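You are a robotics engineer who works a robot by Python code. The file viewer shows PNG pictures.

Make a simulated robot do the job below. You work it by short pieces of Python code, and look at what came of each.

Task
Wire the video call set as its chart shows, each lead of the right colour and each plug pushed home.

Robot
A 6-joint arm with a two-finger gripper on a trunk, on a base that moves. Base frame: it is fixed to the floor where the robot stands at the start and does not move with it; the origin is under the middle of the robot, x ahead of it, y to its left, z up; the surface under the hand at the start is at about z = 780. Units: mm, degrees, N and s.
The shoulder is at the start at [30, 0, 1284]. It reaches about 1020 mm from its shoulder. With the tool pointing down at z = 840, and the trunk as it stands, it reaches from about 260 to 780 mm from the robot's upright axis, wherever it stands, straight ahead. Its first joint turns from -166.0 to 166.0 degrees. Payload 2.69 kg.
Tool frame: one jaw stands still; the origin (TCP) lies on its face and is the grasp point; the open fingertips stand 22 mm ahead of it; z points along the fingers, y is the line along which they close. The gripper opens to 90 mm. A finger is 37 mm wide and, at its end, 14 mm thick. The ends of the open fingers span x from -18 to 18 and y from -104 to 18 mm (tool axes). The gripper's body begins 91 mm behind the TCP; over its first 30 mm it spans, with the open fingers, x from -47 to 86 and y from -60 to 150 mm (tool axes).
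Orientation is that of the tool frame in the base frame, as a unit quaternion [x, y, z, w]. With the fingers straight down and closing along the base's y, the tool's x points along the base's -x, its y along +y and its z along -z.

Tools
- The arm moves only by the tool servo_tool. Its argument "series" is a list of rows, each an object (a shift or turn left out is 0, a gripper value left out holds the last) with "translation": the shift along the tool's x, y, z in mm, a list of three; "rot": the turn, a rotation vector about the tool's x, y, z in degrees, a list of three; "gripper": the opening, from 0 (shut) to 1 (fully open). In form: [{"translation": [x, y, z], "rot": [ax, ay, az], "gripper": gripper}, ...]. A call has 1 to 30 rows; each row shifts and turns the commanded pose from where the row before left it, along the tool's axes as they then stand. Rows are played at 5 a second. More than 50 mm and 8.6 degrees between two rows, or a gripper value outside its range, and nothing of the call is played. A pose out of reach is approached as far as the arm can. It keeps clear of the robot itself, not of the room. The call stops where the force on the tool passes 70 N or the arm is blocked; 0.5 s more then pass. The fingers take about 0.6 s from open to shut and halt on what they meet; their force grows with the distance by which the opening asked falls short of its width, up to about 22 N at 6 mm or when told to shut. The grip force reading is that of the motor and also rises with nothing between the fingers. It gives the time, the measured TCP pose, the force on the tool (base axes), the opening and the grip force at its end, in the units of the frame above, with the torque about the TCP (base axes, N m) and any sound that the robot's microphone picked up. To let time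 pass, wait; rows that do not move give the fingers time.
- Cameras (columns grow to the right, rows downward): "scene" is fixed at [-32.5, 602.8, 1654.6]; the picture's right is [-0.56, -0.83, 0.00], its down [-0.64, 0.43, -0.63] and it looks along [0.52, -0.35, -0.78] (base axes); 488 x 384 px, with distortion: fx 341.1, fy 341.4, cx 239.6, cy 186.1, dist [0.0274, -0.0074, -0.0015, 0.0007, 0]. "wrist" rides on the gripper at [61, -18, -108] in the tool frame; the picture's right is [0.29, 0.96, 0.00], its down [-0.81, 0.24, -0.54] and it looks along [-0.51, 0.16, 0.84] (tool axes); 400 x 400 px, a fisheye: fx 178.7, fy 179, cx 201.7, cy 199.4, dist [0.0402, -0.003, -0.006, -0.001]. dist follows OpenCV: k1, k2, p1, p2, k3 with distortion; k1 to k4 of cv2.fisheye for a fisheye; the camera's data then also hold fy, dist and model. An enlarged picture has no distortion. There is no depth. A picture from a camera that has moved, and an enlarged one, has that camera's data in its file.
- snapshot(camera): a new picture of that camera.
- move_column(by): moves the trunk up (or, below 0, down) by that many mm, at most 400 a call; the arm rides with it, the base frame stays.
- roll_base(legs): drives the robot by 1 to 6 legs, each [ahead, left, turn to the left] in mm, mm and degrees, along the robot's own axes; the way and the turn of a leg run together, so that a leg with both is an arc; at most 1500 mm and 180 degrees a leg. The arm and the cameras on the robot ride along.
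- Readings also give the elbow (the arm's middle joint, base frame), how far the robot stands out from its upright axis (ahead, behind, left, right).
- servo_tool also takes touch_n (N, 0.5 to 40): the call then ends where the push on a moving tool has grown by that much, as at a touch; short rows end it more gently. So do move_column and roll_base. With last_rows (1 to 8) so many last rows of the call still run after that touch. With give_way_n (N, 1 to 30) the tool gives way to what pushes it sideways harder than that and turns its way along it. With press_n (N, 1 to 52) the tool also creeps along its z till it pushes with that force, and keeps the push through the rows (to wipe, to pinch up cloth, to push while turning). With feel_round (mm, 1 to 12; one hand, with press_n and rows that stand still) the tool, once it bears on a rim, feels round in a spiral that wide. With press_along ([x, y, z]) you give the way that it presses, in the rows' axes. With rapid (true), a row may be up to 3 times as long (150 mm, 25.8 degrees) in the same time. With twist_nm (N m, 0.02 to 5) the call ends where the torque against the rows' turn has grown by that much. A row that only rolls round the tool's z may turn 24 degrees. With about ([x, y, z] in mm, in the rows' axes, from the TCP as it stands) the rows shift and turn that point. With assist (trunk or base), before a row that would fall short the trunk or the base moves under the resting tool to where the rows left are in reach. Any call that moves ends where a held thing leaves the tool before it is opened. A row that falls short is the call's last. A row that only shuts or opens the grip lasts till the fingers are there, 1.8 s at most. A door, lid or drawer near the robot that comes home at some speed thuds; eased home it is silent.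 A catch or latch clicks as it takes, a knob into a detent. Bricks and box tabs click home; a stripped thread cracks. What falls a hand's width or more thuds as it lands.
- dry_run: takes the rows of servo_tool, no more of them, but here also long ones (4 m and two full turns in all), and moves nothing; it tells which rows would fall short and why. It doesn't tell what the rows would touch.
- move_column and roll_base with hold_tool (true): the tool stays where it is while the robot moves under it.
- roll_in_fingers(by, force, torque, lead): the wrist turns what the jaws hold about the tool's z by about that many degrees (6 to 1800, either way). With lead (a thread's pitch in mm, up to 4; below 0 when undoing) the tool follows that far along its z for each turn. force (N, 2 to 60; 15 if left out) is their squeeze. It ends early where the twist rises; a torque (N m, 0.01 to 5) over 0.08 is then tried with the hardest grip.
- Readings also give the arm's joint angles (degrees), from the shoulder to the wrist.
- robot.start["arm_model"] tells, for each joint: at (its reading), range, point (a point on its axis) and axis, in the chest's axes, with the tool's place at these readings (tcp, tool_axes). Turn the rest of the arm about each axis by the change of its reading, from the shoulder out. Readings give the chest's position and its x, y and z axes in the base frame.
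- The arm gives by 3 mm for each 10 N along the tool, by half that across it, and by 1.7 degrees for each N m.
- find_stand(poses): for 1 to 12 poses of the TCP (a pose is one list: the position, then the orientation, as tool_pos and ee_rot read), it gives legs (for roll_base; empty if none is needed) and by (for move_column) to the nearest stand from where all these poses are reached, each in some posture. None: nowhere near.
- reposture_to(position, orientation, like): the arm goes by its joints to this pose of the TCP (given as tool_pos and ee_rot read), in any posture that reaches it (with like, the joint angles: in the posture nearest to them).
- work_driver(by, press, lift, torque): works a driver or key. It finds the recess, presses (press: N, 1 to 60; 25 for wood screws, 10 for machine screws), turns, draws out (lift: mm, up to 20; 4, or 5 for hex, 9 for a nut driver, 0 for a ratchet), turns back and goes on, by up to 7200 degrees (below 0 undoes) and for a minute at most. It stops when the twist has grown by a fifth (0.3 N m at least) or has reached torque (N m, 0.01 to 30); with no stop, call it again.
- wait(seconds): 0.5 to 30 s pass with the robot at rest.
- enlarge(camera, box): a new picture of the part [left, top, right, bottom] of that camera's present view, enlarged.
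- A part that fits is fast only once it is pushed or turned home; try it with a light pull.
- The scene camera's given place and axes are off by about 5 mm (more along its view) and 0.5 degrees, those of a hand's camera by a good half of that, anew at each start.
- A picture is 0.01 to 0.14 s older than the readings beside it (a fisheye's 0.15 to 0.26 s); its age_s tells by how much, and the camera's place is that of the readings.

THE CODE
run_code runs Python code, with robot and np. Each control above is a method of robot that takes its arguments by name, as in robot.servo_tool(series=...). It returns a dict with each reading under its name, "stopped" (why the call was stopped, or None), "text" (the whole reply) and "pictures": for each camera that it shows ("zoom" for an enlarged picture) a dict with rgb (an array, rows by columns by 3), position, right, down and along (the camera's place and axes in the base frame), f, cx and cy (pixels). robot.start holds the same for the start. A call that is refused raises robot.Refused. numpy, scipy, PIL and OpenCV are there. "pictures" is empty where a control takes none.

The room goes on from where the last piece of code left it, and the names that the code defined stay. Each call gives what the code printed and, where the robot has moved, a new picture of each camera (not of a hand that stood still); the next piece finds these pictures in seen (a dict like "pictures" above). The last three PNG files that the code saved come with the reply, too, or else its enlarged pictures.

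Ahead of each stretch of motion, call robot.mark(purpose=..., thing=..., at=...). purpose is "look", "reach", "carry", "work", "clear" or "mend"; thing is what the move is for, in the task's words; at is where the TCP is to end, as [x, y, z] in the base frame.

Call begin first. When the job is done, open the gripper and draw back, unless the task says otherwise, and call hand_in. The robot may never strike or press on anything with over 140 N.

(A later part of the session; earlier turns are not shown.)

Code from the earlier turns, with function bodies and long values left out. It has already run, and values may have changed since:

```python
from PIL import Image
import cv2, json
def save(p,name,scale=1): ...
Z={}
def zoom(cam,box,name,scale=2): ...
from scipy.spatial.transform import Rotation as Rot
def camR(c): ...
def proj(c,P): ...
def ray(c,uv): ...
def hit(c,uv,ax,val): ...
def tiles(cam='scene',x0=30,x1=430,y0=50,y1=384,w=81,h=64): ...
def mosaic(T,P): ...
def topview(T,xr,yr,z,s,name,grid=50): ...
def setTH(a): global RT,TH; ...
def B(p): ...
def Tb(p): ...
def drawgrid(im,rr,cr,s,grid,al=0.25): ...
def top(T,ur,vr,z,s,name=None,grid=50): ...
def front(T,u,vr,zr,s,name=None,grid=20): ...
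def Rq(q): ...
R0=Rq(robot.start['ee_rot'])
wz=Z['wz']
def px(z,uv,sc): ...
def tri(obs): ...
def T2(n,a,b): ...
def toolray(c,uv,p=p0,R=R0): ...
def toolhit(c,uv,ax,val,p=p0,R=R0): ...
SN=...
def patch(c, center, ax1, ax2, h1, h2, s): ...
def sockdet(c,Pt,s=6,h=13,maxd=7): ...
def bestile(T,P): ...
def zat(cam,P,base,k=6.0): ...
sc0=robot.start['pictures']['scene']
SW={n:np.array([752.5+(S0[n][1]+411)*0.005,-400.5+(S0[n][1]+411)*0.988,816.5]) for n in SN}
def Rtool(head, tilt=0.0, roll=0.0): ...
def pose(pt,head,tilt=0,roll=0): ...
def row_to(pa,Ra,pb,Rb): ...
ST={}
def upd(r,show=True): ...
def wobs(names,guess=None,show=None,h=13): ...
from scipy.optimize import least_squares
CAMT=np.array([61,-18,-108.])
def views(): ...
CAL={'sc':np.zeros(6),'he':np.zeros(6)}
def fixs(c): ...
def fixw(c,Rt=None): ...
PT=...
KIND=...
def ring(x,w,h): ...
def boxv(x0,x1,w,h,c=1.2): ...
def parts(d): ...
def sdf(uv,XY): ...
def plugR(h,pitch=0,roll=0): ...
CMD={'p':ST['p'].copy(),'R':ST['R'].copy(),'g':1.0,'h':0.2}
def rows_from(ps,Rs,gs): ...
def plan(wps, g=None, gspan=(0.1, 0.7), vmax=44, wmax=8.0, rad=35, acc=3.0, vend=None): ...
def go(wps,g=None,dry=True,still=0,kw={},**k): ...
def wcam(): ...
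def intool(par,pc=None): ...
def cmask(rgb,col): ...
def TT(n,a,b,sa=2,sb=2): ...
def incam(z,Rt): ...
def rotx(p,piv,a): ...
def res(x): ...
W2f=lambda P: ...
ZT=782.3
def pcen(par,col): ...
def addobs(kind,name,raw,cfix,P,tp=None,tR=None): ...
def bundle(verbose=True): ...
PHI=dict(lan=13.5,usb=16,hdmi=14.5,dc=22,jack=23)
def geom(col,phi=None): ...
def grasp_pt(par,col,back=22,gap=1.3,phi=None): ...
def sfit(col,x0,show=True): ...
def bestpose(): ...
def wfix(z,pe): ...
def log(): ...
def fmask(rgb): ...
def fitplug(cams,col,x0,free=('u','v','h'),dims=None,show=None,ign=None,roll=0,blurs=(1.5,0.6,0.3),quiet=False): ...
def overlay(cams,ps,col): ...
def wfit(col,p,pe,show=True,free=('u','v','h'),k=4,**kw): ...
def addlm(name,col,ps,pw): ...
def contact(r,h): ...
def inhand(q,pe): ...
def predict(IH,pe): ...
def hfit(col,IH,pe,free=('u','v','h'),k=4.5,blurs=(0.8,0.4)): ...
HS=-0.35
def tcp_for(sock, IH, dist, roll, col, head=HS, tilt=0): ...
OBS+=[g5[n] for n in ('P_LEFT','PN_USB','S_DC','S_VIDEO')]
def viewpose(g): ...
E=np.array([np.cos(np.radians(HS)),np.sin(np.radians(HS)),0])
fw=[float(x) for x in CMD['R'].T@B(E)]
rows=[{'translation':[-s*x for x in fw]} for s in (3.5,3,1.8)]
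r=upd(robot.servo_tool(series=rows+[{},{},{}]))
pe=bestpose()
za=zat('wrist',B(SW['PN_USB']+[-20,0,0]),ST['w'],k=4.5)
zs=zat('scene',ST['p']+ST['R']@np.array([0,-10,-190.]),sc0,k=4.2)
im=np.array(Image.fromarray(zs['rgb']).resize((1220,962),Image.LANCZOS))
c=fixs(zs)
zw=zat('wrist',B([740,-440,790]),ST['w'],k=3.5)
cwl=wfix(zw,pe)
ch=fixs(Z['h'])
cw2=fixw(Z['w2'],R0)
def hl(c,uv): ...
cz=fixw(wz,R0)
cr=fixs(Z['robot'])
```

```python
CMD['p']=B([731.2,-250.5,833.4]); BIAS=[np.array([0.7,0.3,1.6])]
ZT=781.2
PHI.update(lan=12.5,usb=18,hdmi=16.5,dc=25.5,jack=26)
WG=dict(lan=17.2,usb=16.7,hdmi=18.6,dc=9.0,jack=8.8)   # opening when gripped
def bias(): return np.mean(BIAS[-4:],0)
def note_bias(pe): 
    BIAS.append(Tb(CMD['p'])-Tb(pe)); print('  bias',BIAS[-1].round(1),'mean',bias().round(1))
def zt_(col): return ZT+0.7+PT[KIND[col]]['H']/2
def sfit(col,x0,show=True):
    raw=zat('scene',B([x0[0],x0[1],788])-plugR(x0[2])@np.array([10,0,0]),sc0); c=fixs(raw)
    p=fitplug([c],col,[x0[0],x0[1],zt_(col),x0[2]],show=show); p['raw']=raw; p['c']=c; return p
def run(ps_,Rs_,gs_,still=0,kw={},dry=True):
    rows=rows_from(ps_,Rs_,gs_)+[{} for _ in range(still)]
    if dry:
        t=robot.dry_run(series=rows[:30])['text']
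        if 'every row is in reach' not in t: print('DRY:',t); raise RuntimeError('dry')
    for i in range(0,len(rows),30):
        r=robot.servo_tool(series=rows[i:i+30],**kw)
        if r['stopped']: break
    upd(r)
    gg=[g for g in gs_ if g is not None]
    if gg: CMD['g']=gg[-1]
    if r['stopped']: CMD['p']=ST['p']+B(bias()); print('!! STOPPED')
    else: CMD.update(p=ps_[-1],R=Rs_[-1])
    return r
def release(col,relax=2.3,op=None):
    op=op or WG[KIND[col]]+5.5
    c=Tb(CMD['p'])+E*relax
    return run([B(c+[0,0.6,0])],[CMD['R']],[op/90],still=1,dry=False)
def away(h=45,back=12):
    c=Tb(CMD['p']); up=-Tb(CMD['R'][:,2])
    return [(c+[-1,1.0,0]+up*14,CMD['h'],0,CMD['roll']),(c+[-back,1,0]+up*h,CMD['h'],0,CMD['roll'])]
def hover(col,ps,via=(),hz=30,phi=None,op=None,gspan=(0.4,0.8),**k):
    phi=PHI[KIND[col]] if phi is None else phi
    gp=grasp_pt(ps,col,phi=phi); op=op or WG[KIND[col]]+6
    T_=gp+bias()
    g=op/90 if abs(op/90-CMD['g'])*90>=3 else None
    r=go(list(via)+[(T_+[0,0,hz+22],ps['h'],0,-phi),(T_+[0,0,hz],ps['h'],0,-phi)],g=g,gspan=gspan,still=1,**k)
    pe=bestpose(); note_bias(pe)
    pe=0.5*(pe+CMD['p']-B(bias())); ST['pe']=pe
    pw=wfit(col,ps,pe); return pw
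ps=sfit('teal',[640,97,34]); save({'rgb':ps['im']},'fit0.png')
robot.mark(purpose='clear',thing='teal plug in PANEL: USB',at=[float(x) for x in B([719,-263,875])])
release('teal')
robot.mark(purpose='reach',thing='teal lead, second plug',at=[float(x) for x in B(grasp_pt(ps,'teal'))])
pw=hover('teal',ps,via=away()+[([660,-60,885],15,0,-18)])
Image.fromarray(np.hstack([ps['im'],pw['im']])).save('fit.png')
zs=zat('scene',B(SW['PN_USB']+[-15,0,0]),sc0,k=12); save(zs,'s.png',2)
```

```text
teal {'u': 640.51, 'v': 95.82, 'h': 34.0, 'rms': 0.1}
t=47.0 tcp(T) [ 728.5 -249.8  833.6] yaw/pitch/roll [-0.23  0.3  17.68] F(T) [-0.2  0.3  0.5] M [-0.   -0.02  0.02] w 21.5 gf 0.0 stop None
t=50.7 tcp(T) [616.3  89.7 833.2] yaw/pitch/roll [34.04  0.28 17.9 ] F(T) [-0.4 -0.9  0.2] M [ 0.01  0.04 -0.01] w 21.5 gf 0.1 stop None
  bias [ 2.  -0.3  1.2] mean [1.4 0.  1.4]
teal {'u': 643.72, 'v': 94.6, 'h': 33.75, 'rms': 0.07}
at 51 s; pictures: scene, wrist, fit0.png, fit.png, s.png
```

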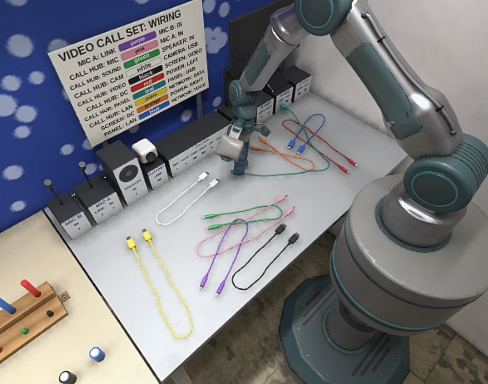

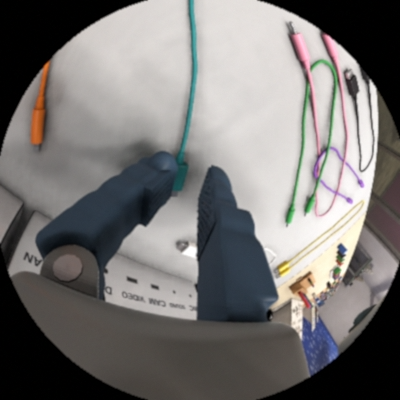

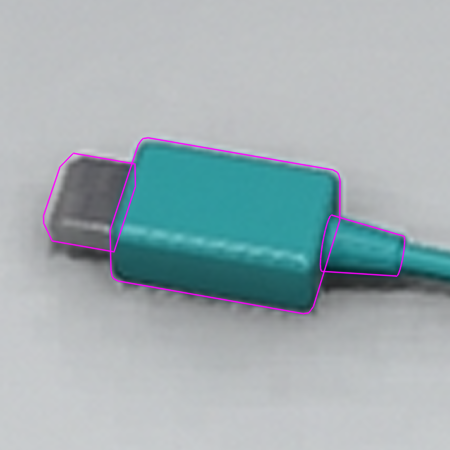

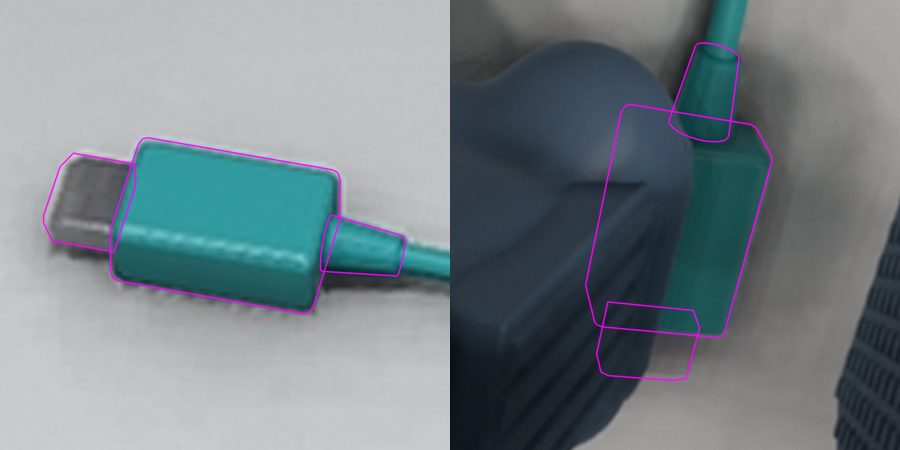

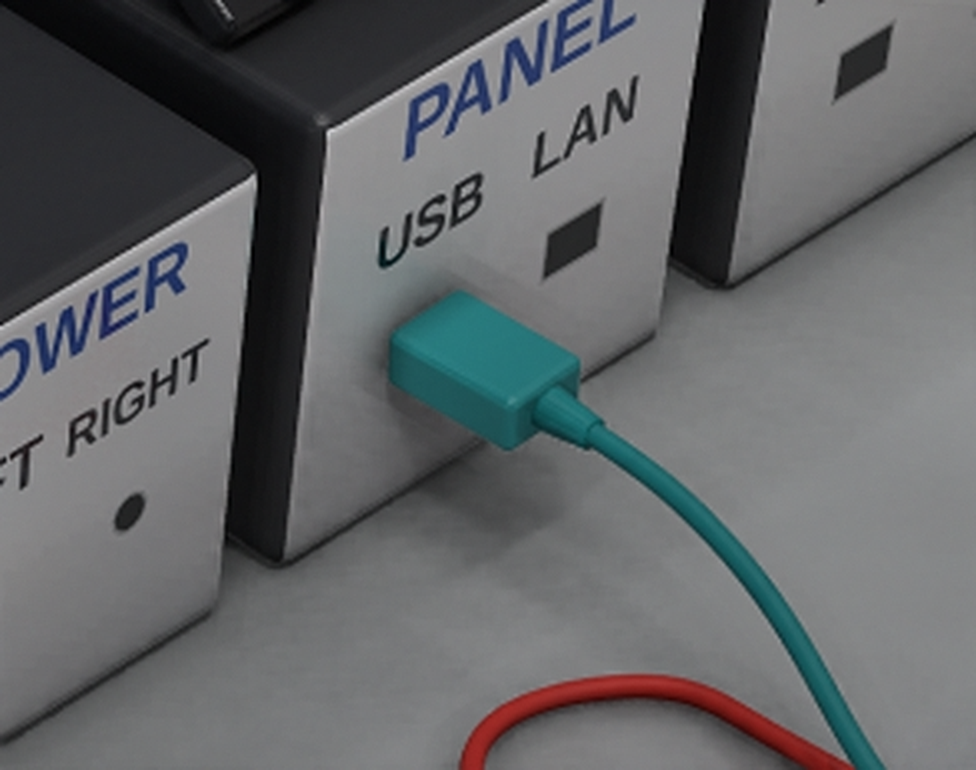

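```python
SZ={n:((4.7,4.7) if n in('MICB_IN','MICA_LINK','MICA_IN','SPK_IN','H_MIC','H_SOUND') else (6.6,6.6) if n in('H_DC','S_DC','P_LEFT','P_RIGHT') else (15.3,5.8) if 'VIDEO' in n else (13.1,9.2) if n in('H_LAN','PN_LAN','N_DATA','N_VOICE') else (13.2,5.8)) for n in SN}
DONE={'PN_USB':'teal'}
def pnp(pe,maxd=260,keep=True,show=None,nmax=6):
    w=wfix(ST['w'],pe); got=[]; ims=[]
    fm=fmask(ST['w']['rgb'])
    for n in sorted(SN,key=lambda n:np.linalg.norm(B(SW[n])-w['position'])):
        if n in DONE or np.linalg.norm(B(SW[n])-w['position'])>maxd or len(got)>=nmax: continue
        uv=proj(w,B(SW[n]))
        if np.hypot(uv[0]-200,uv[1]-200)>188 or uv[1]>322: continue
        raw=zat('wrist',B(SW[n]),ST['w']); c=wfix(raw,pe)
        Q,im,sz=sockdet(c,SW[n],h=14)
        if Q is None or abs(sz[0]-SZ[n][0])>0.9 or abs(sz[1]-SZ[n][1])>0.9: continue
        if (fmask(im)[(14-5)*6:(14+5)*6,(14-8)*6:(14+8)*6]).mean()>0.03: continue
        ims.append(im); d=Q-c['position']; got.append((n,d/np.linalg.norm(d)))
        if keep: OBS.append(('wrist',n,np.array(raw['position']),ray(raw,proj(c,Q)),ST['p'].copy(),ST['R'].copy()))
    if not got: print('  no sockets'); return pe
    o=w['position']
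    def res(x):
        Rc=Rot.from_rotvec(x[3:],degrees=True).as_matrix(); out=[x[:3]/1.2,x[3:]/0.12]
        for n,d in got:
            e=B(SW[n])-o-x[:3]; out.append(np.cross(Rc@d,e)/np.hypot(0.1,0.0006*np.linalg.norm(e)))
        return np.concatenate(out)
    s=least_squares(res,np.zeros(6)); print('  pnp',[n for n,_ in got],'shift',Tb(s.x[:3]).round(2),'rot',Tb(s.x[3:]).round(2),'cost %.1f'%(2*s.cost))
    if show: Image.fromarray(np.hstack(ims)).save(show)
    # fold the small rotation into the place, as seen at the plug's distance
    arm=-ST['R']@(CAMT+[25,8,-12])
    return pe+s.x[:3]+np.cross(np.radians(s.x[3:]),arm)
def grip(col,pw,pe,phi=None,back=22,press=2.3,zb=None):
    k=KIND[col]; phi=PHI[k] if phi is None else phi; wg=WG[k]
    gp=grasp_pt(pw,col,phi=phi,back=back,gap=1.2)
    T_=Tb(CMD['p'])+gp-Tb(pe); T_[2]=gp[2]+(bias()[2] if zb is None else zb)
    ps_,Rs_,gs_,Q=plan([(T_+[0,0,14],pw['h'],0,-phi),(T_+[0,0,0.8],pw['h'],0,-phi)],vmax=13,acc=2,rad=8)
    ps_+=[B(T_+[0,0,-0.8]),B(T_+[0,0,-press])]; Rs_+=[Rs_[-1]]*2; gs_+=[None,(wg+1.7)/90]
    r=run(ps_,Rs_,gs_,still=2); CMD.update(h=pw['h'],roll=-phi,tilt=0); contact(r,pw['h'])
    fz=r['mean force'][2]
    if fz<4:
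        ps_=[CMD['p']+[0,0,-(6.5-fz)*0.33]]; r=run(ps_,[CMD['R']],[None],still=2,dry=False); contact(r,pw['h']); fz=r['mean force'][2]
    ST['zc']=CMD['p'][2]+fz*0.3; print('  contact at cmd z %.1f'%ST['zc'])
    r=upd(robot.servo_tool(series=[{'gripper':(wg-2.8)/90},{}])); CMD['g']=(wg-2.8)/90
    return r
pv=pnp(ST['pe'],show='sock.png')
pw=wfit('teal',ps,pv)
r=grip('teal',pw,pv)
pe=bestpose(); log()
def geo_IH(col,phi=None,back=22):
    phi=PHI[KIND[col]] if phi is None else phi; n,th=geom(col,phi); Rt=Rtool(0,0,-phi+0.3)
    return Rt.T@B([back,-n+0.3,PT[KIND[col]]['H']/2-th+0.2]), Rt.T@plugR(0)
IH=geo_IH('teal'); print(IH[0])
q=hfit('teal',IH,pe,free=('u','v')); save({'rgb':q['im']},'fit.png',1.5)
```

```text
pnp ['H_VIDEO', 'H_CAM'] shift [-1.82  1.41 -0.01] rot [0.04 0.04 0.09] cost 4.8
teal {'u': 641.7, 'v': 96.18, 'h': 33.78, 'rms': 0.07}
t=52.3 tcp(T) [620.5  86.4 802.7] yaw/pitch/roll [34.12  0.13 17.6 ] F(T) [-0.9 -2.2  7.4] M [-0.09 -0.1  -0.01] w 18.2 gf 0.2 stop None
  F fwd/left/up [-2.2 -0.7  7.2] contact fwd 11.0 left -15.4
  contact at cmd z 802.9
t=53.1 tcp(T) [620.9  86.6 802.4] yaw/pitch/roll [34.14  0.24 17.64] F(T) [-1.1 -2.1  5.9] M [ 0.01 -0.02  0.01] w 16.7 gf 12.5 stop None
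  cmd [623.5  87.7 800.7] read [620.9  86.6 802.4] cam [620.7  86.3 800.4]
[-22.          -9.32691945  12.77896319]
teal {'u': 643.1, 'v': 94.97, 'rms': 0.06}
  predicted {'u': 641.76, 'v': 94.57, 'z': 786.29, 'h': 34.14, 'pitch': 0.24, 'roll': -0.06}
at 53 s; pictures: scene, wrist, sock.png, fit.png
```

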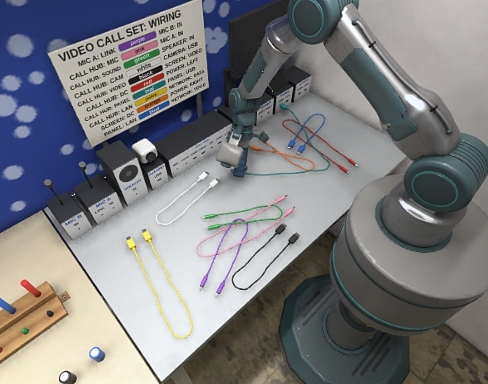

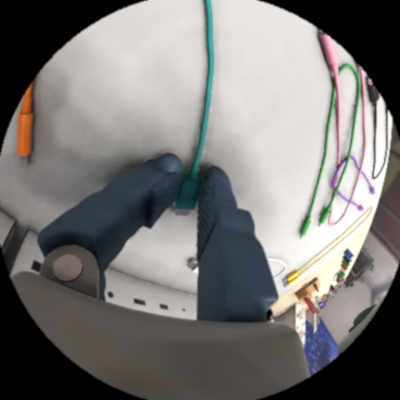

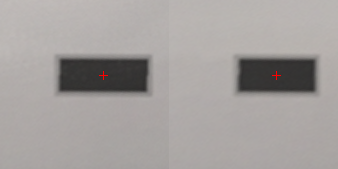

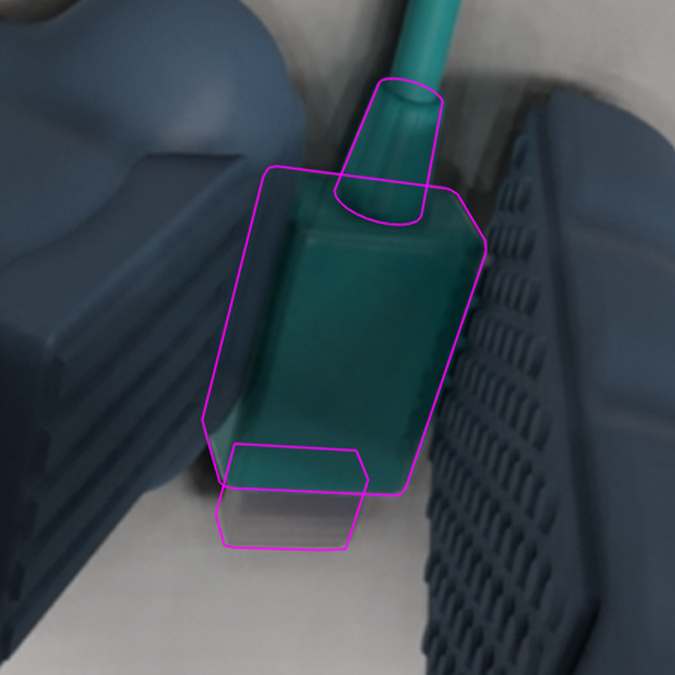

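```python
def upd_IH(q,pe,IH): return (ST['R'].T@(B([q['u'],q['v'],q['z']])-pe),IH[1])
def carry(col,sock,IH,via=(),roll=None,lift=True,dist=4.5,tilt=0,head=HS,**k):
    roll=CMD['roll'] if roll is None else roll
    pre=tcp_for(sock,IH,dist,roll,col,head=head,tilt=tilt)+bias(); c=Tb(CMD['p'])
    W=([(c+[0,0,22],CMD['h'],0,CMD['roll'])] if lift else [])+list(via)+[(pre+[-24,0,3],head,tilt,roll),(pre,head,tilt,roll)]
    k.setdefault('rad',40)
    r=go(W,still=2,**k); return r
def mouth(sock,pv,name='mouth.png'):
    zz=zat('wrist',B(SW[sock]+[-5,0,0]),ST['w'],k=8); c=wfix(zz,pv)
    im,P=patch(c,B(SW[sock]+[0,0,-4]),B([0,-1,0]),[0,0,1.],15,12,15)
    im=np.clip((im.astype(float)-im.min())*255/(np.percentile(im,99)-im.min()),0,255).astype(np.uint8)
    for k in range(-14,15,2): cv2.line(im,((k+15)*15,0),((k+15)*15,6),(255,0,0),1); cv2.putText(im,str(-k),((k+15)*15-5,18),0,0.35,(255,0,0),1)
    for k in range(-14,8,2): cv2.line(im,(0,(8-k)*15),(6,(8-k)*15),(255,0,0),1); cv2.putText(im,str(k),(8,(8-k)*15+4),0,0.35,(255,0,0),1)
    return np.pad(im,((0,450-im.shape[0]),(0,0),(0,0)))
def align(col,sock,IH,free=('u','v')):
    pe=bestpose(); note_bias(pe); pv=pnp(pe); ST['pv']=pv
    q=hfit(col,IH,pv,free=free)
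    nose=np.array([q['u'],q['v'],q['z']])+Tb(plugR(q['h'],q['pitch'],q['roll'])@np.array([PT[KIND[col]]['tl'],0,0]))
    err=SW[sock]-nose; print('  socket - nose',err.round(2))
    Image.fromarray(np.hstack([q['im'],mouth(sock,pv)])).resize((1350,675),Image.LANCZOS).save('align.png'); return err,q
IH=upd_IH(q,pe,IH); print(IH[0])
robot.mark(purpose='carry',thing='teal lead, second plug to CALL HUB: PANEL',at=[float(x) for x in B(tcp_for('H_PANEL',IH,-10,-18,'teal'))])
r=carry('teal','H_PANEL',IH,via=[([650,75,838],18,0,-18)])
err,q=align('teal','H_PANEL',IH)
```

```text
[-23.33148091  -9.72255779  12.64727209]
t=55.5 tcp(T) [713.9  62.2 832.8] yaw/pitch/roll [-0.02  0.14 17.78] F(T) [ 0.2  0.3 -0.6] M [0.   0.02 0.03] w 16.7 gf 12.6 stop None
  bias [3.3 0.4 1.1] mean [2.  0.1 1.3]
  pnp ['H_PANEL', 'S_DC', 'H_CAM', 'H_SOUND'] shift [-2.04  0.21  0.82] rot [-0.04  0.03  0.02] cost 4.2
teal {'u': 735.53, 'v': 57.27, 'rms': 0.08}
  predicted {'u': 735.6, 'v': 57.08, 'z': 817.93, 'h': -0.02, 'pitch': 0.14, 'roll': 0.08}
  socket - nose [ 8.67 -0.14 -0.95]
at 56 s; pictures: scene, wrist, align.png
```

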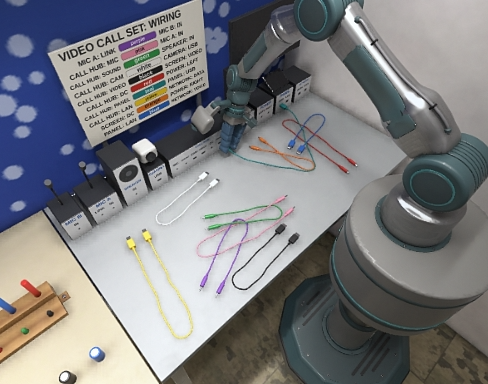

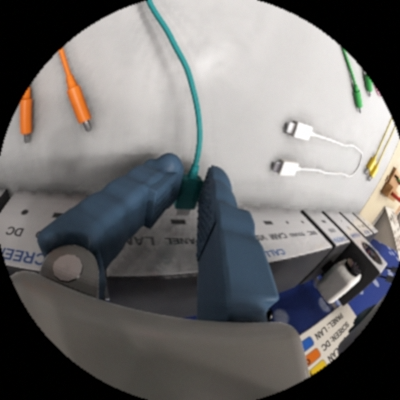

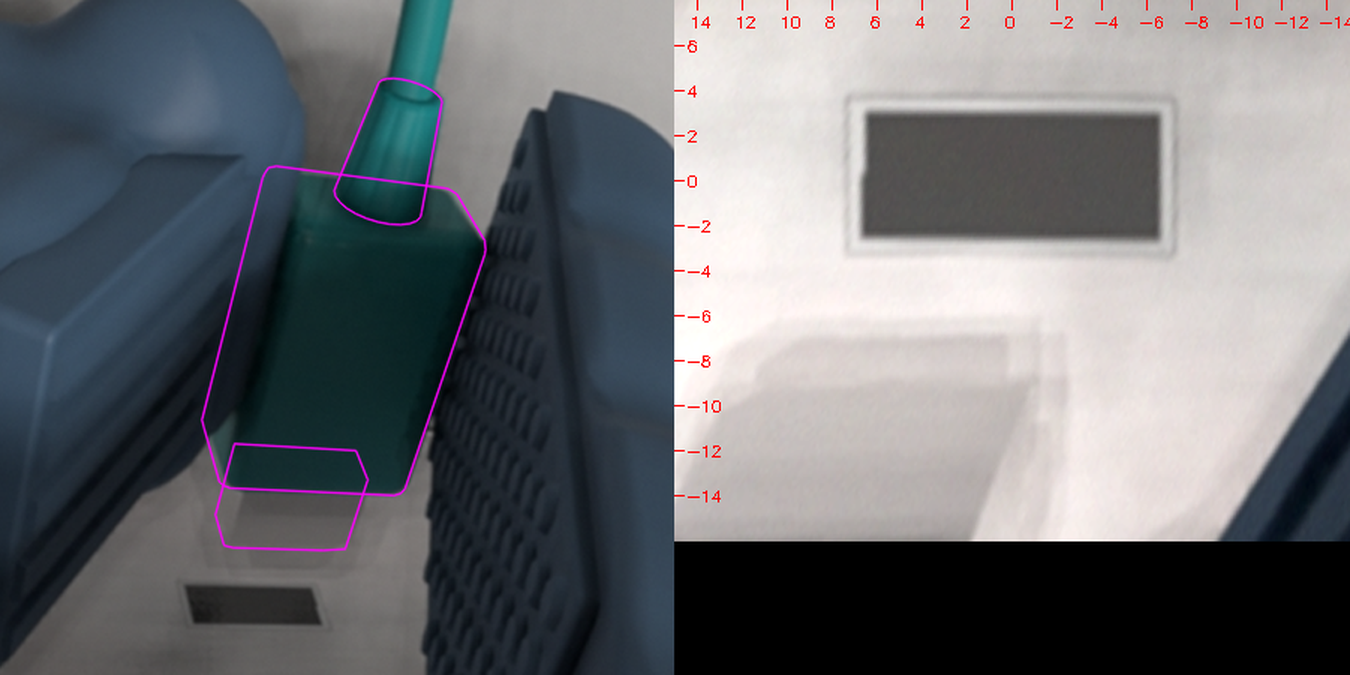

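```python
def enter(col,sock,err,depth=4.5,adj=(0,0),tn=7):
    L=Tb(CMD['p'])+[0,err[1]+adj[0],err[2]+adj[1]]; d=err[0]
    ss=[x for x in np.arange(d-1.0,1.0,-3.5)[::-1]]+list(np.linspace(d-1,d+depth,int(np.ceil((depth+1)/1.8))+1)[1:])
    ST['line']=(L,d)
    r=run([B(L+E*s) for s in ss],[CMD['R']]*len(ss),[None]*len(ss),still=2,kw=dict(touch_n=tn),dry=False)
    if r.get('mean force'): print('  F',Tb(r['mean force']).round(1))
    return r
def home(col,sock,over=6.5,tn=26,firm=True):
    L,d=ST['line']; tl=PT[KIND[col]]['tl']; s0=np.dot(Tb(CMD['p'])-L,E); s1=d+tl+over
    n=int(np.ceil((s1-s0)/2.0)); ss=np.linspace(s0,s1,n+1)[1:]
    gs=[max(0,(WG[KIND[col]]-6.5)/90) if firm else None]+[None]*(n-1)
    r=run([B(L+E*s) for s in ss],[CMD['R']]*n,gs,still=2,kw=dict(touch_n=tn),dry=False)
    if r.get('mean force'): print('  F',Tb(r['mean force']).round(1))
    return r
robot.mark(purpose='work',thing='push the teal plug home in CALL HUB: PANEL',at=[float(x) for x in B(tcp_for('H_PANEL',IH,-10,-18,'teal'))])
r=enter('teal','H_PANEL',err,adj=(-0.5,0.4))
pe=bestpose(); log(); Image.fromarray(mouth('H_PANEL',pe+ST['pv']-B(Tb(CMD['p'])*0)-ST['pv'])).resize((900,900)).save('mouth.png')
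```

```text
t=57.3 tcp(T) [726.2  62.  832. ] yaw/pitch/roll [-0.    0.26 17.79] F(T) [-5.1  1.   1.7] M [-0.03  0.05  0.  ] w 16.7 gf 12.5 stop None
  F [-5.7  0.5  1.6]
  cmd [730.9  62.  832.8] read [726.2  62.  832. ] cam [726.9  62.3 830.7]
at 57 s; pictures: scene, wrist, mouth.png
```

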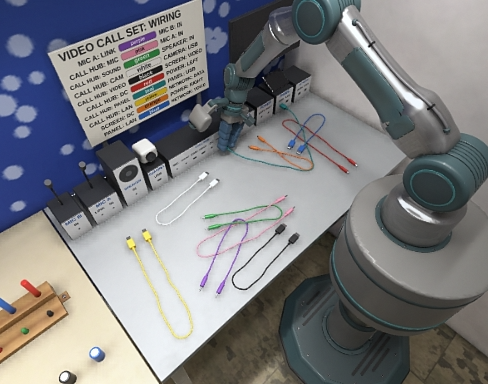

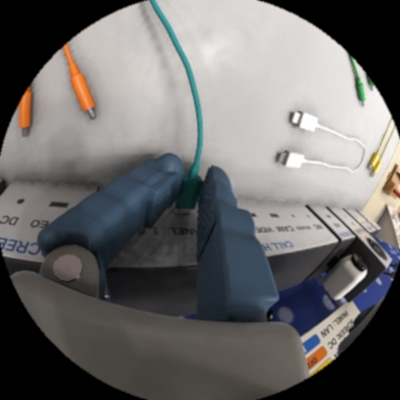

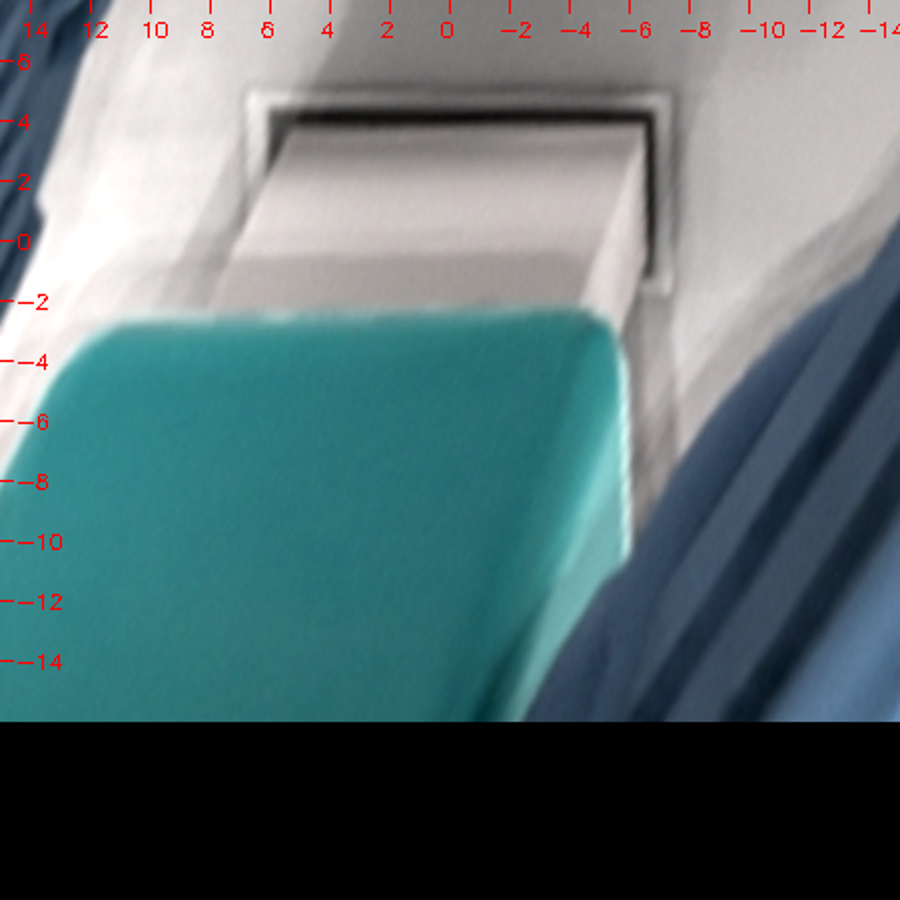

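```python
def tug(r,pull=4.0,k=2.5):
    f=-Tb(r.get('mean force') or r['wrist_force'])[0]; b=(f+pull)/k; c=Tb(CMD['p'])
    r=run([B(c-E*b*t) for t in (0.45,0.85,1.0)],[CMD['R']]*3,[None]*3,still=2,dry=False); F=Tb(r['mean force']); print('  pull',F.round(1),'back %.1f'%b); ST['pull']=F[0]
    return r
r=home('teal','H_PANEL',over=6)
if 'snap' in r['text'] or 'click' in r['text']: r=tug(r)
pe=bestpose(); log(); Image.fromarray(mouth('H_PANEL',pe)).resize((900,900)).save('mouth.png')
```

```text
t=59.1 tcp(T) [732.8  62.3 832. ] yaw/pitch/roll [-0.49  0.92 17.71] F(T) [-18.6  -0.3   2.7] M [-0.    0.17 -0.08] w 16.3 gf 21.7 stop None heard: snap
  F [-18.2  -0.4   2.8]
t=60.2 tcp(T) [732.6  62.3 831.6] yaw/pitch/roll [-0.43 -0.24 17.51] F(T) [ 6.9  2.1 -3.8] M [0.04 0.   0.1 ] w 16.5 gf 21.4 stop None
  pull [ 5.4  2.  -2.7] back 8.9
  cmd [733.6  62.  832.8] read [732.6  62.3 831.6] cam [733.5  60.8 831.1]
at 60 s; pictures: scene, wrist, mouth.png
```

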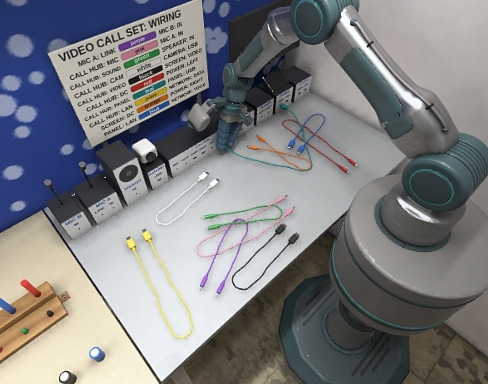

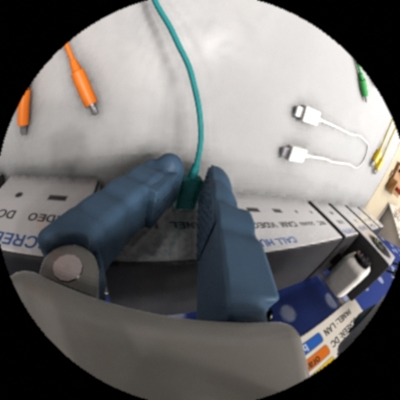

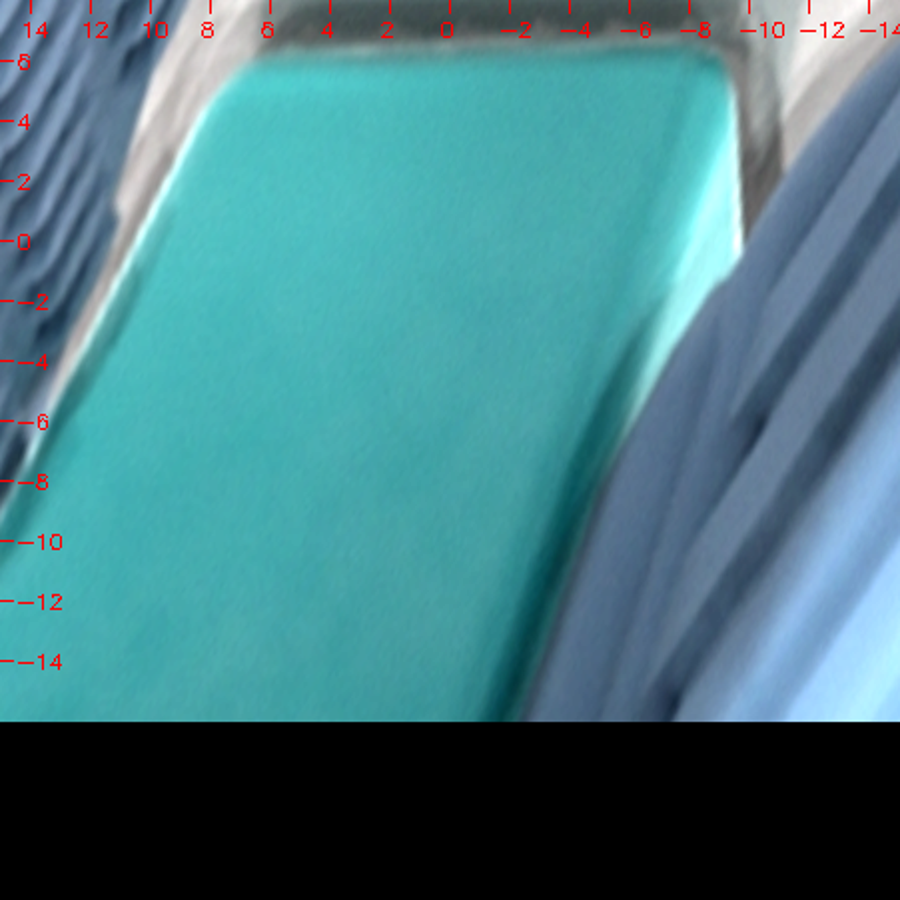

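```python
DONE['H_PANEL']='teal'
def release(col,relax=None,op=None):
    op=op or WG[KIND[col]]+5.5; relax=ST.get('pull',5)/2.5 if relax is None else relax
    c=Tb(CMD['p'])+E*relax
    return run([B(c+[0,0.5,0])],[CMD['R']],[op/90],still=1,dry=False)
bundle(False); print(CAL['he'].round(2),CAL['sc'].round(2),CAL['pl'].round(2))
ps=sfit('yellow',[638,447,-9])
robot.mark(purpose='clear',thing='teal plug in CALL HUB: PANEL',at=[float(x) for x in Tb(CMD['p'])*0+CMD['p']+[-12,-14,45]])
release('teal')
robot.mark(purpose='reach',thing='yellow lead, first plug',at=[float(x) for x in B(grasp_pt(ps,'yellow'))])
pw=hover('yellow',ps,via=away()+[([645,200,885],-4,0,-15)])
Image.fromarray(np.hstack([ps['im'],pw['im']])).save('fit.png')
T1=tiles(x0=180,x1=380,y0=80,y1=270); top([fixs(t) for t in T1],(290,800),(-460,330),784,1.7,'top.png');
```

```text
[ 0.9  -1.5  -1.75 -0.11  0.06  0.25] [ 0.11  5.56 -2.19  0.01 -0.22 -0.4 ] [755.34   9.75 816.   780.9 ]
yellow {'u': 638.68, 'v': 449.66, 'h': -10.47, 'rms': 0.08}
t=61.0 tcp(T) [732.5  62.4 831.7] yaw/pitch/roll [-0.26  0.06 17.89] F(T) [-1.   2.6  0.8] M [-0.01  0.    0.01] w 22.8 gf 0.0 stop None
t=64.3 tcp(T) [617.1 462.6 831. ] yaw/pitch/roll [-10.23   0.16  12.51] F(T) [-0.4 -0.1  0.2] M [-0.01  0.02  0.01] w 22.8 gf 0.0 stop None
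  bias [ 3.3 -0.3  3.6] mean [2.3 0.  1.9]
yellow {'u': 639.44, 'v': 446.47, 'h': -11.48, 'rms': 0.07}
at 64 s; pictures: scene, wrist, fit.png, top.png
```

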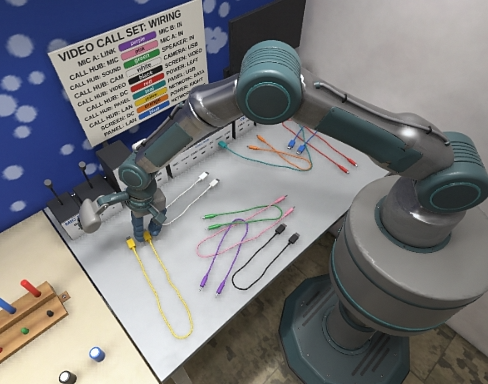

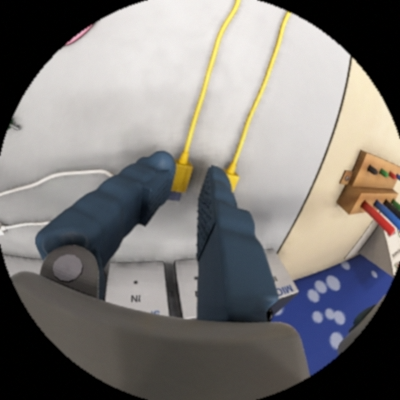

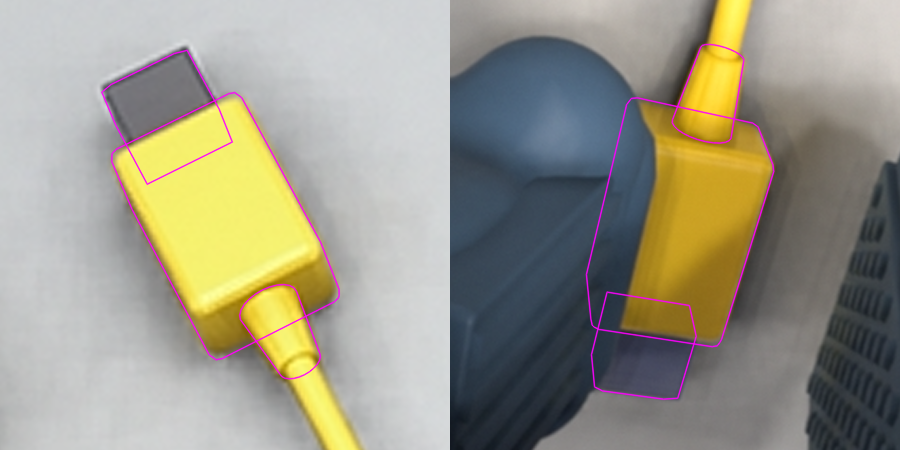

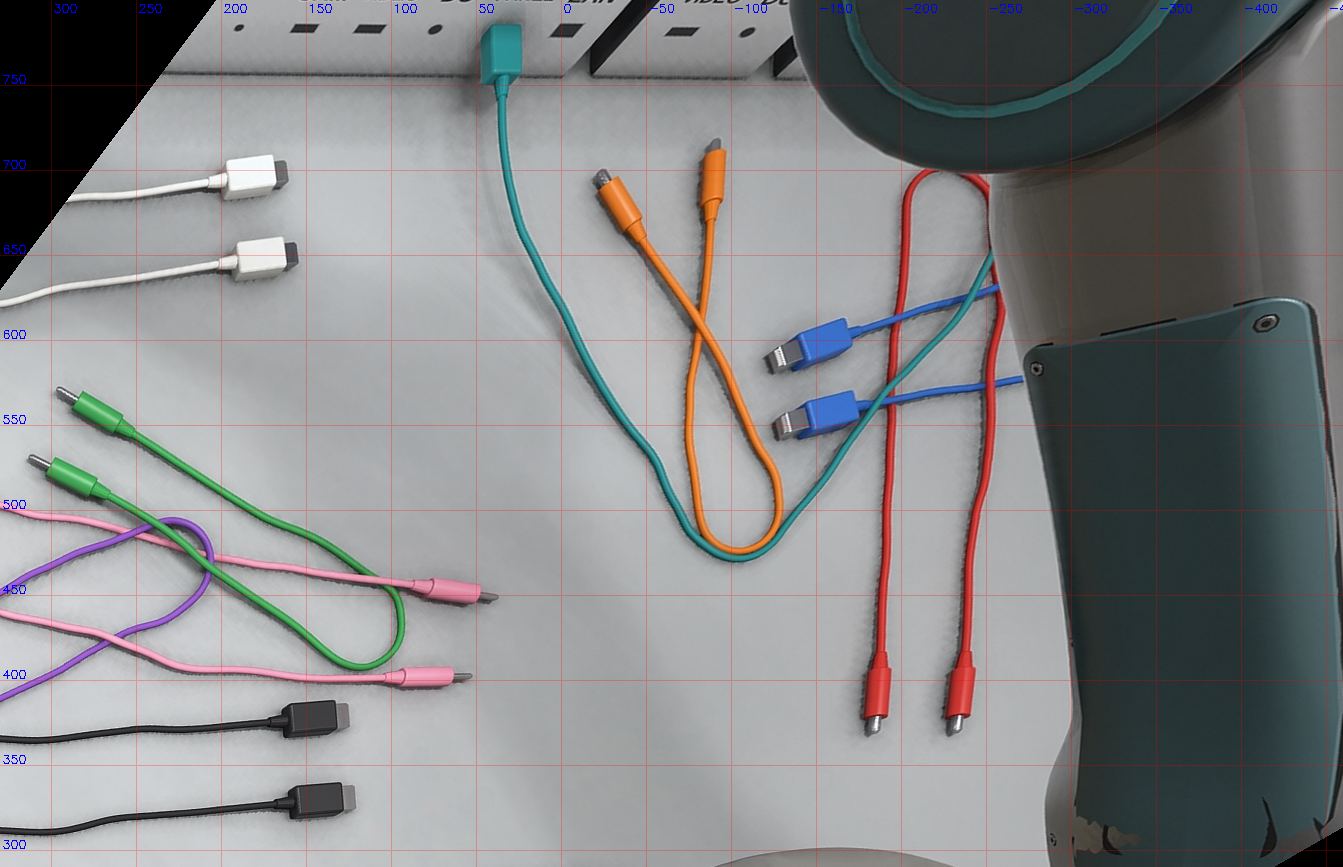

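```python
pv=pnp(ST['pe'],nmax=4)
pw=wfit('yellow',ps,pv)
r=grip('yellow',pw,pv,zb=2.4)
pe=bestpose(); log()
IH=geo_IH('yellow'); print(IH[0])
q=hfit('yellow',IH,pe,free=('u','v')); save({'rgb':q['im']},'fit.png',1.5)
IH=upd_IH(q,pe,IH); print(IH[0])
```

```text
pnp ['SPK_IN'] shift [ 0.25  1.85 -0.13] rot [ 0.04 -0.    0.07] cost 2.9
yellow {'u': 639.6, 'v': 448.49, 'h': -11.47, 'rms': 0.07}
t=65.9 tcp(T) [619.3 458.8 800.6] yaw/pitch/roll [-11.4    0.05  12.17] F(T) [-0.9 -1.8  3.5] M [ 0.07 -0.06  0.  ] w 18.7 gf 0.1 stop None
  F fwd/left/up [-0.6 -0.8  3.4] contact fwd 17.5 left 29.0
t=66.6 tcp(T) [619.3 458.8 800.6] yaw/pitch/roll [-11.4    0.05  12.17] F(T) [-1.3 -0.8  5.6] M [ 0.01 -0.04  0.01] w 18.7 gf 0.0 stop None
  F fwd/left/up [-1.2 -1.   5.2] contact fwd 12.1 left 8.0
  contact at cmd z 803.0
t=67.6 tcp(T) [619.3 458.9 800.6] yaw/pitch/roll [-11.41  -0.06  12.18] F(T) [-1.3 -0.6  4.8] M [-0.   -0.01 -0.01] w 17.7 gf 12.7 stop None
  cmd [622.2 458.5 801.4] read [619.3 458.9 800.6] cam [618.3 458.5 800.1]
[-22.          -9.33761143  12.25740646]
yellow {'u': 638.37, 'v': 447.59, 'rms': 0.13}
  predicted {'u': 639.08, 'v': 447.94, 'z': 786.42, 'h': -11.41, 'pitch': -0.06, 'roll': -0.02}
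[-21.3746122   -9.80859968  12.1550901 ]
at 68 s; pictures: scene, wrist, fit.png
```

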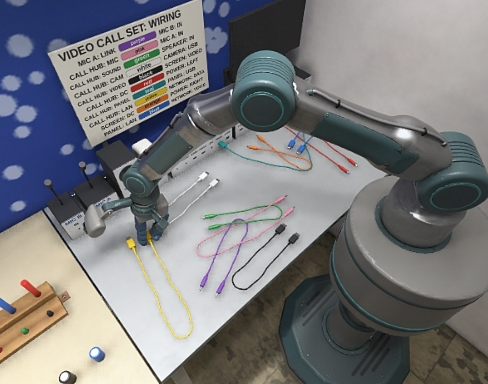

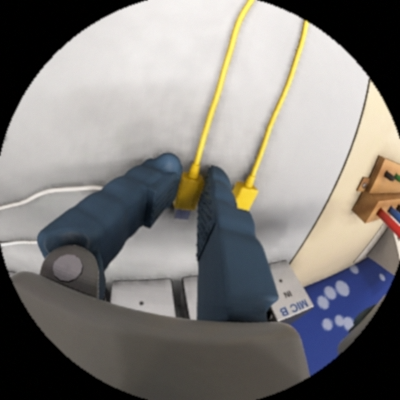

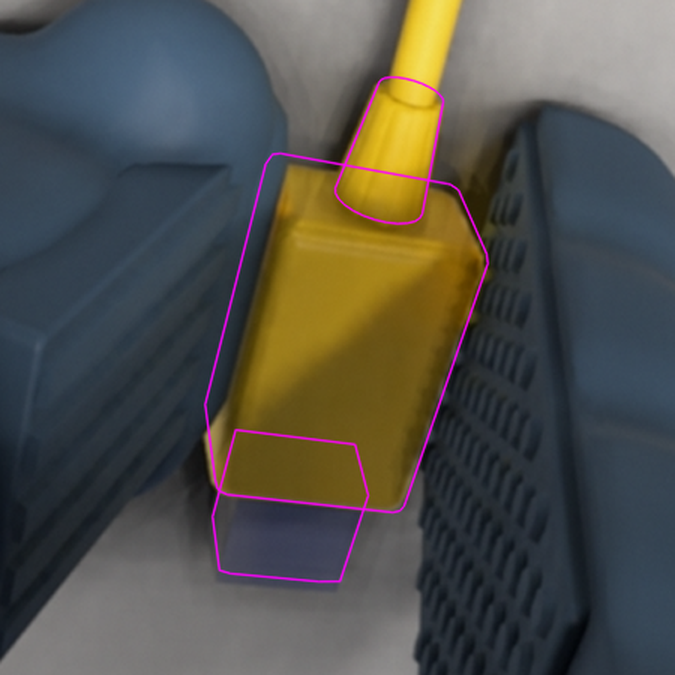

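```python
PT['lan']['tl']=13; WG['lan']=17.6; HS=-0.45; E=np.array([np.cos(np.radians(HS)),np.sin(np.radians(HS)),0])
def carry(col,sock,IH,via=(),roll=None,lift=True,dist=2.5,tilt=0,head=None,app=(-22,0,10),b=None,**k):
    roll=CMD['roll'] if roll is None else roll; head=HS if head is None else head
    pre=tcp_for(sock,IH,dist,roll,col,head=head,tilt=tilt)+(bias() if b is None else np.array(b)); c=Tb(CMD['p'])
    W=([(c+[0,0,22],CMD['h'],0,CMD['roll'])] if lift else [])+list(via)+[(pre+app,head,tilt,roll),(pre+[-6,0,0],head,tilt,roll),(pre,head,tilt,roll)]
    k.setdefault('rad',45)
    r=go(W,still=2,**k); return r
robot.mark(purpose='carry',thing='yellow lead, first plug to CALL HUB: LAN',at=[float(x) for x in B(tcp_for('H_LAN',IH,-12,-12.5,'yellow'))])
r=carry('yellow','H_LAN',IH,via=[([565,440,960],-8,0,-12.5),([560,300,1070],-4,0,-12.5),([620,90,990],HS,0,-12.5),([665,28,875],HS,0,-12.5)],b=(2.5,0,1.3),rad=70)
err,q=align('yellow','H_LAN',IH)
```

```text
t=72.1 tcp(T) [719.1  25.2 830.4] yaw/pitch/roll [-0.31  0.25 12.22] F(T) [-0.1  0.4  0.2] M [-0.    0.04  0.  ] w 17.7 gf 12.2 stop None
  bias [1.6 1.4 1.1] mean [2.6 0.3 1.8]
  pnp ['S_DC', 'H_VIDEO', 'H_CAM'] shift [-0.7  -0.82 -0.68] rot [-0.02  0.03 -0.03] cost 1.5
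yellow {'u': 740.65, 'v': 17.96, 'rms': 0.07}
  predicted {'u': 740.12, 'v': 17.7, 'z': 815.42, 'h': -0.31, 'pitch': 0.25, 'roll': 0.02}
  socket - nose [1.89 1.99 0.64]
at 72 s; pictures: scene, wrist, align.png
```

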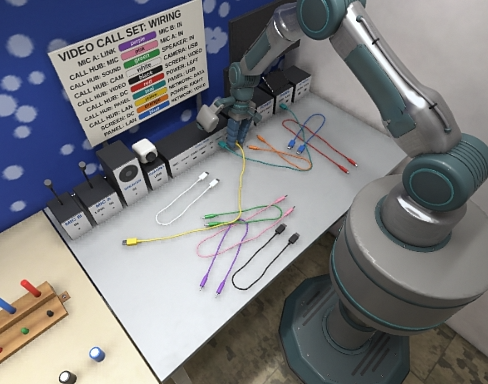

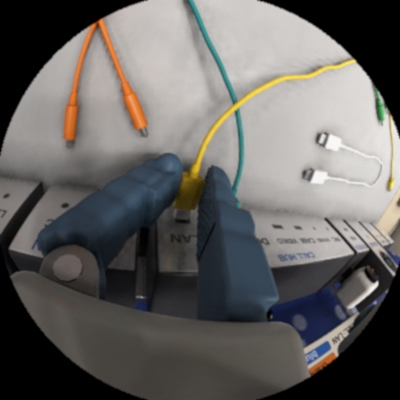

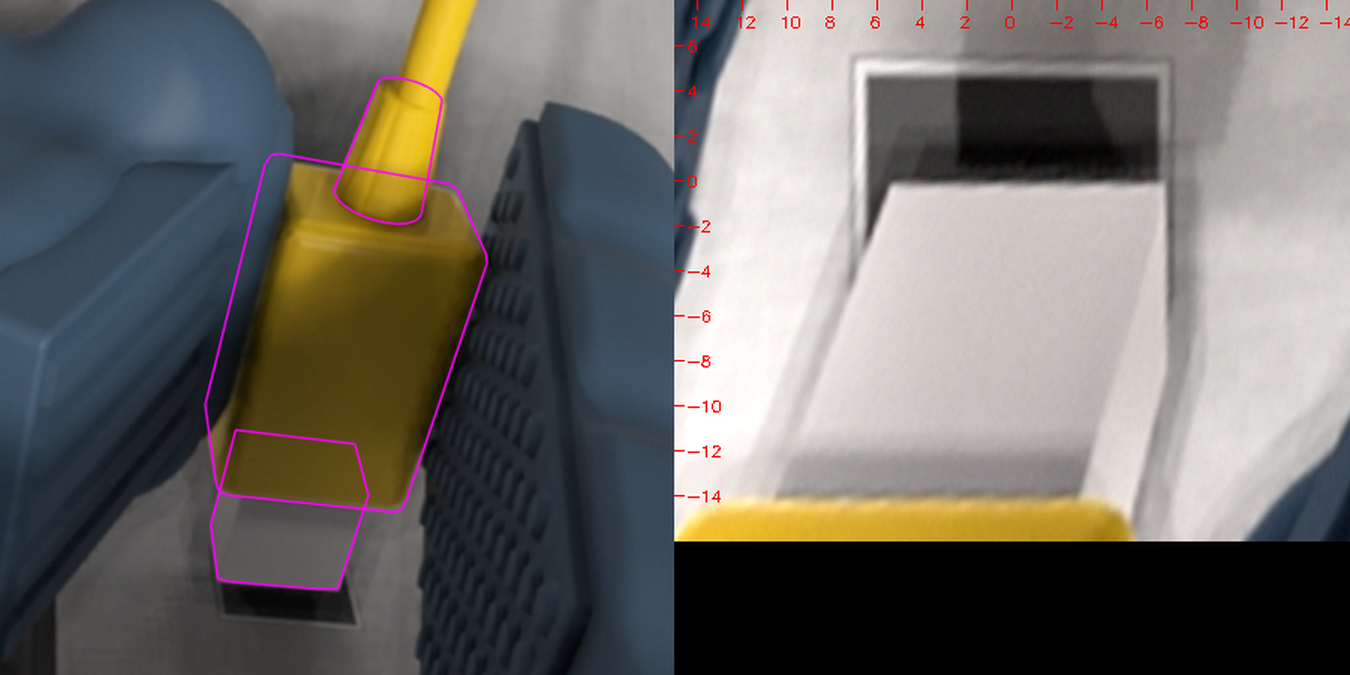

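```python
def enter(col,sock,err,depth=4.5,adj=(0,0),tn=11):
    L=Tb(CMD['p'])+[0,err[1]+adj[0],err[2]+adj[1]]; d=err[0]
    ss=[x for x in np.arange(d-1.2,0.0,-3.5)[::-1]] or [d-1.5]
    ss+=list(np.linspace(ss[-1],d+depth,int(np.ceil((d+depth-ss[-1])/1.8))+1)[1:])
    ST['line']=(L,d)
    r=run([B(L+E*s) for s in ss],[CMD['R']]*len(ss),[None]*len(ss),still=2,kw=dict(touch_n=tn),dry=False)
    if r.get('mean force'): print('  F',Tb(r['mean force']).round(1))
    return r
def shot(sock,name='mouth.png'):
    pe=bestpose(); log(); zz=zat('wrist',B(SW[sock]+[-18,0,0]),ST['w'],k=4.5)
    Image.fromarray(np.hstack([np.array(Image.fromarray(zz['rgb']).resize((450,450))),mouth(sock,pe)])).resize((1350,675),Image.LANCZOS).save(name)
robot.mark(purpose='work',thing='push the yellow plug home in CALL HUB: LAN',at=[float(x) for x in B(tcp_for('H_LAN',IH,-12,-12.5,'yellow'))])
r=enter('yellow','H_LAN',err,adj=(-0.2,0.2),depth=5.5)
shot('H_LAN')
```

```text
t=73.7 tcp(T) [724.8  28.4 830. ] yaw/pitch/roll [-0.38  0.59 12.36] F(T) [-3.4 -0.6 -1.2] M [-0.01  0.06 -0.06] w 17.7 gf 12.5 stop None
  F [-3.3 -0.6 -1.2]
  cmd [728.6  28.9 832.1] read [724.8  28.4 830. ] cam [725.2  27.6 830. ]
at 74 s; pictures: scene, wrist, mouth.png
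```

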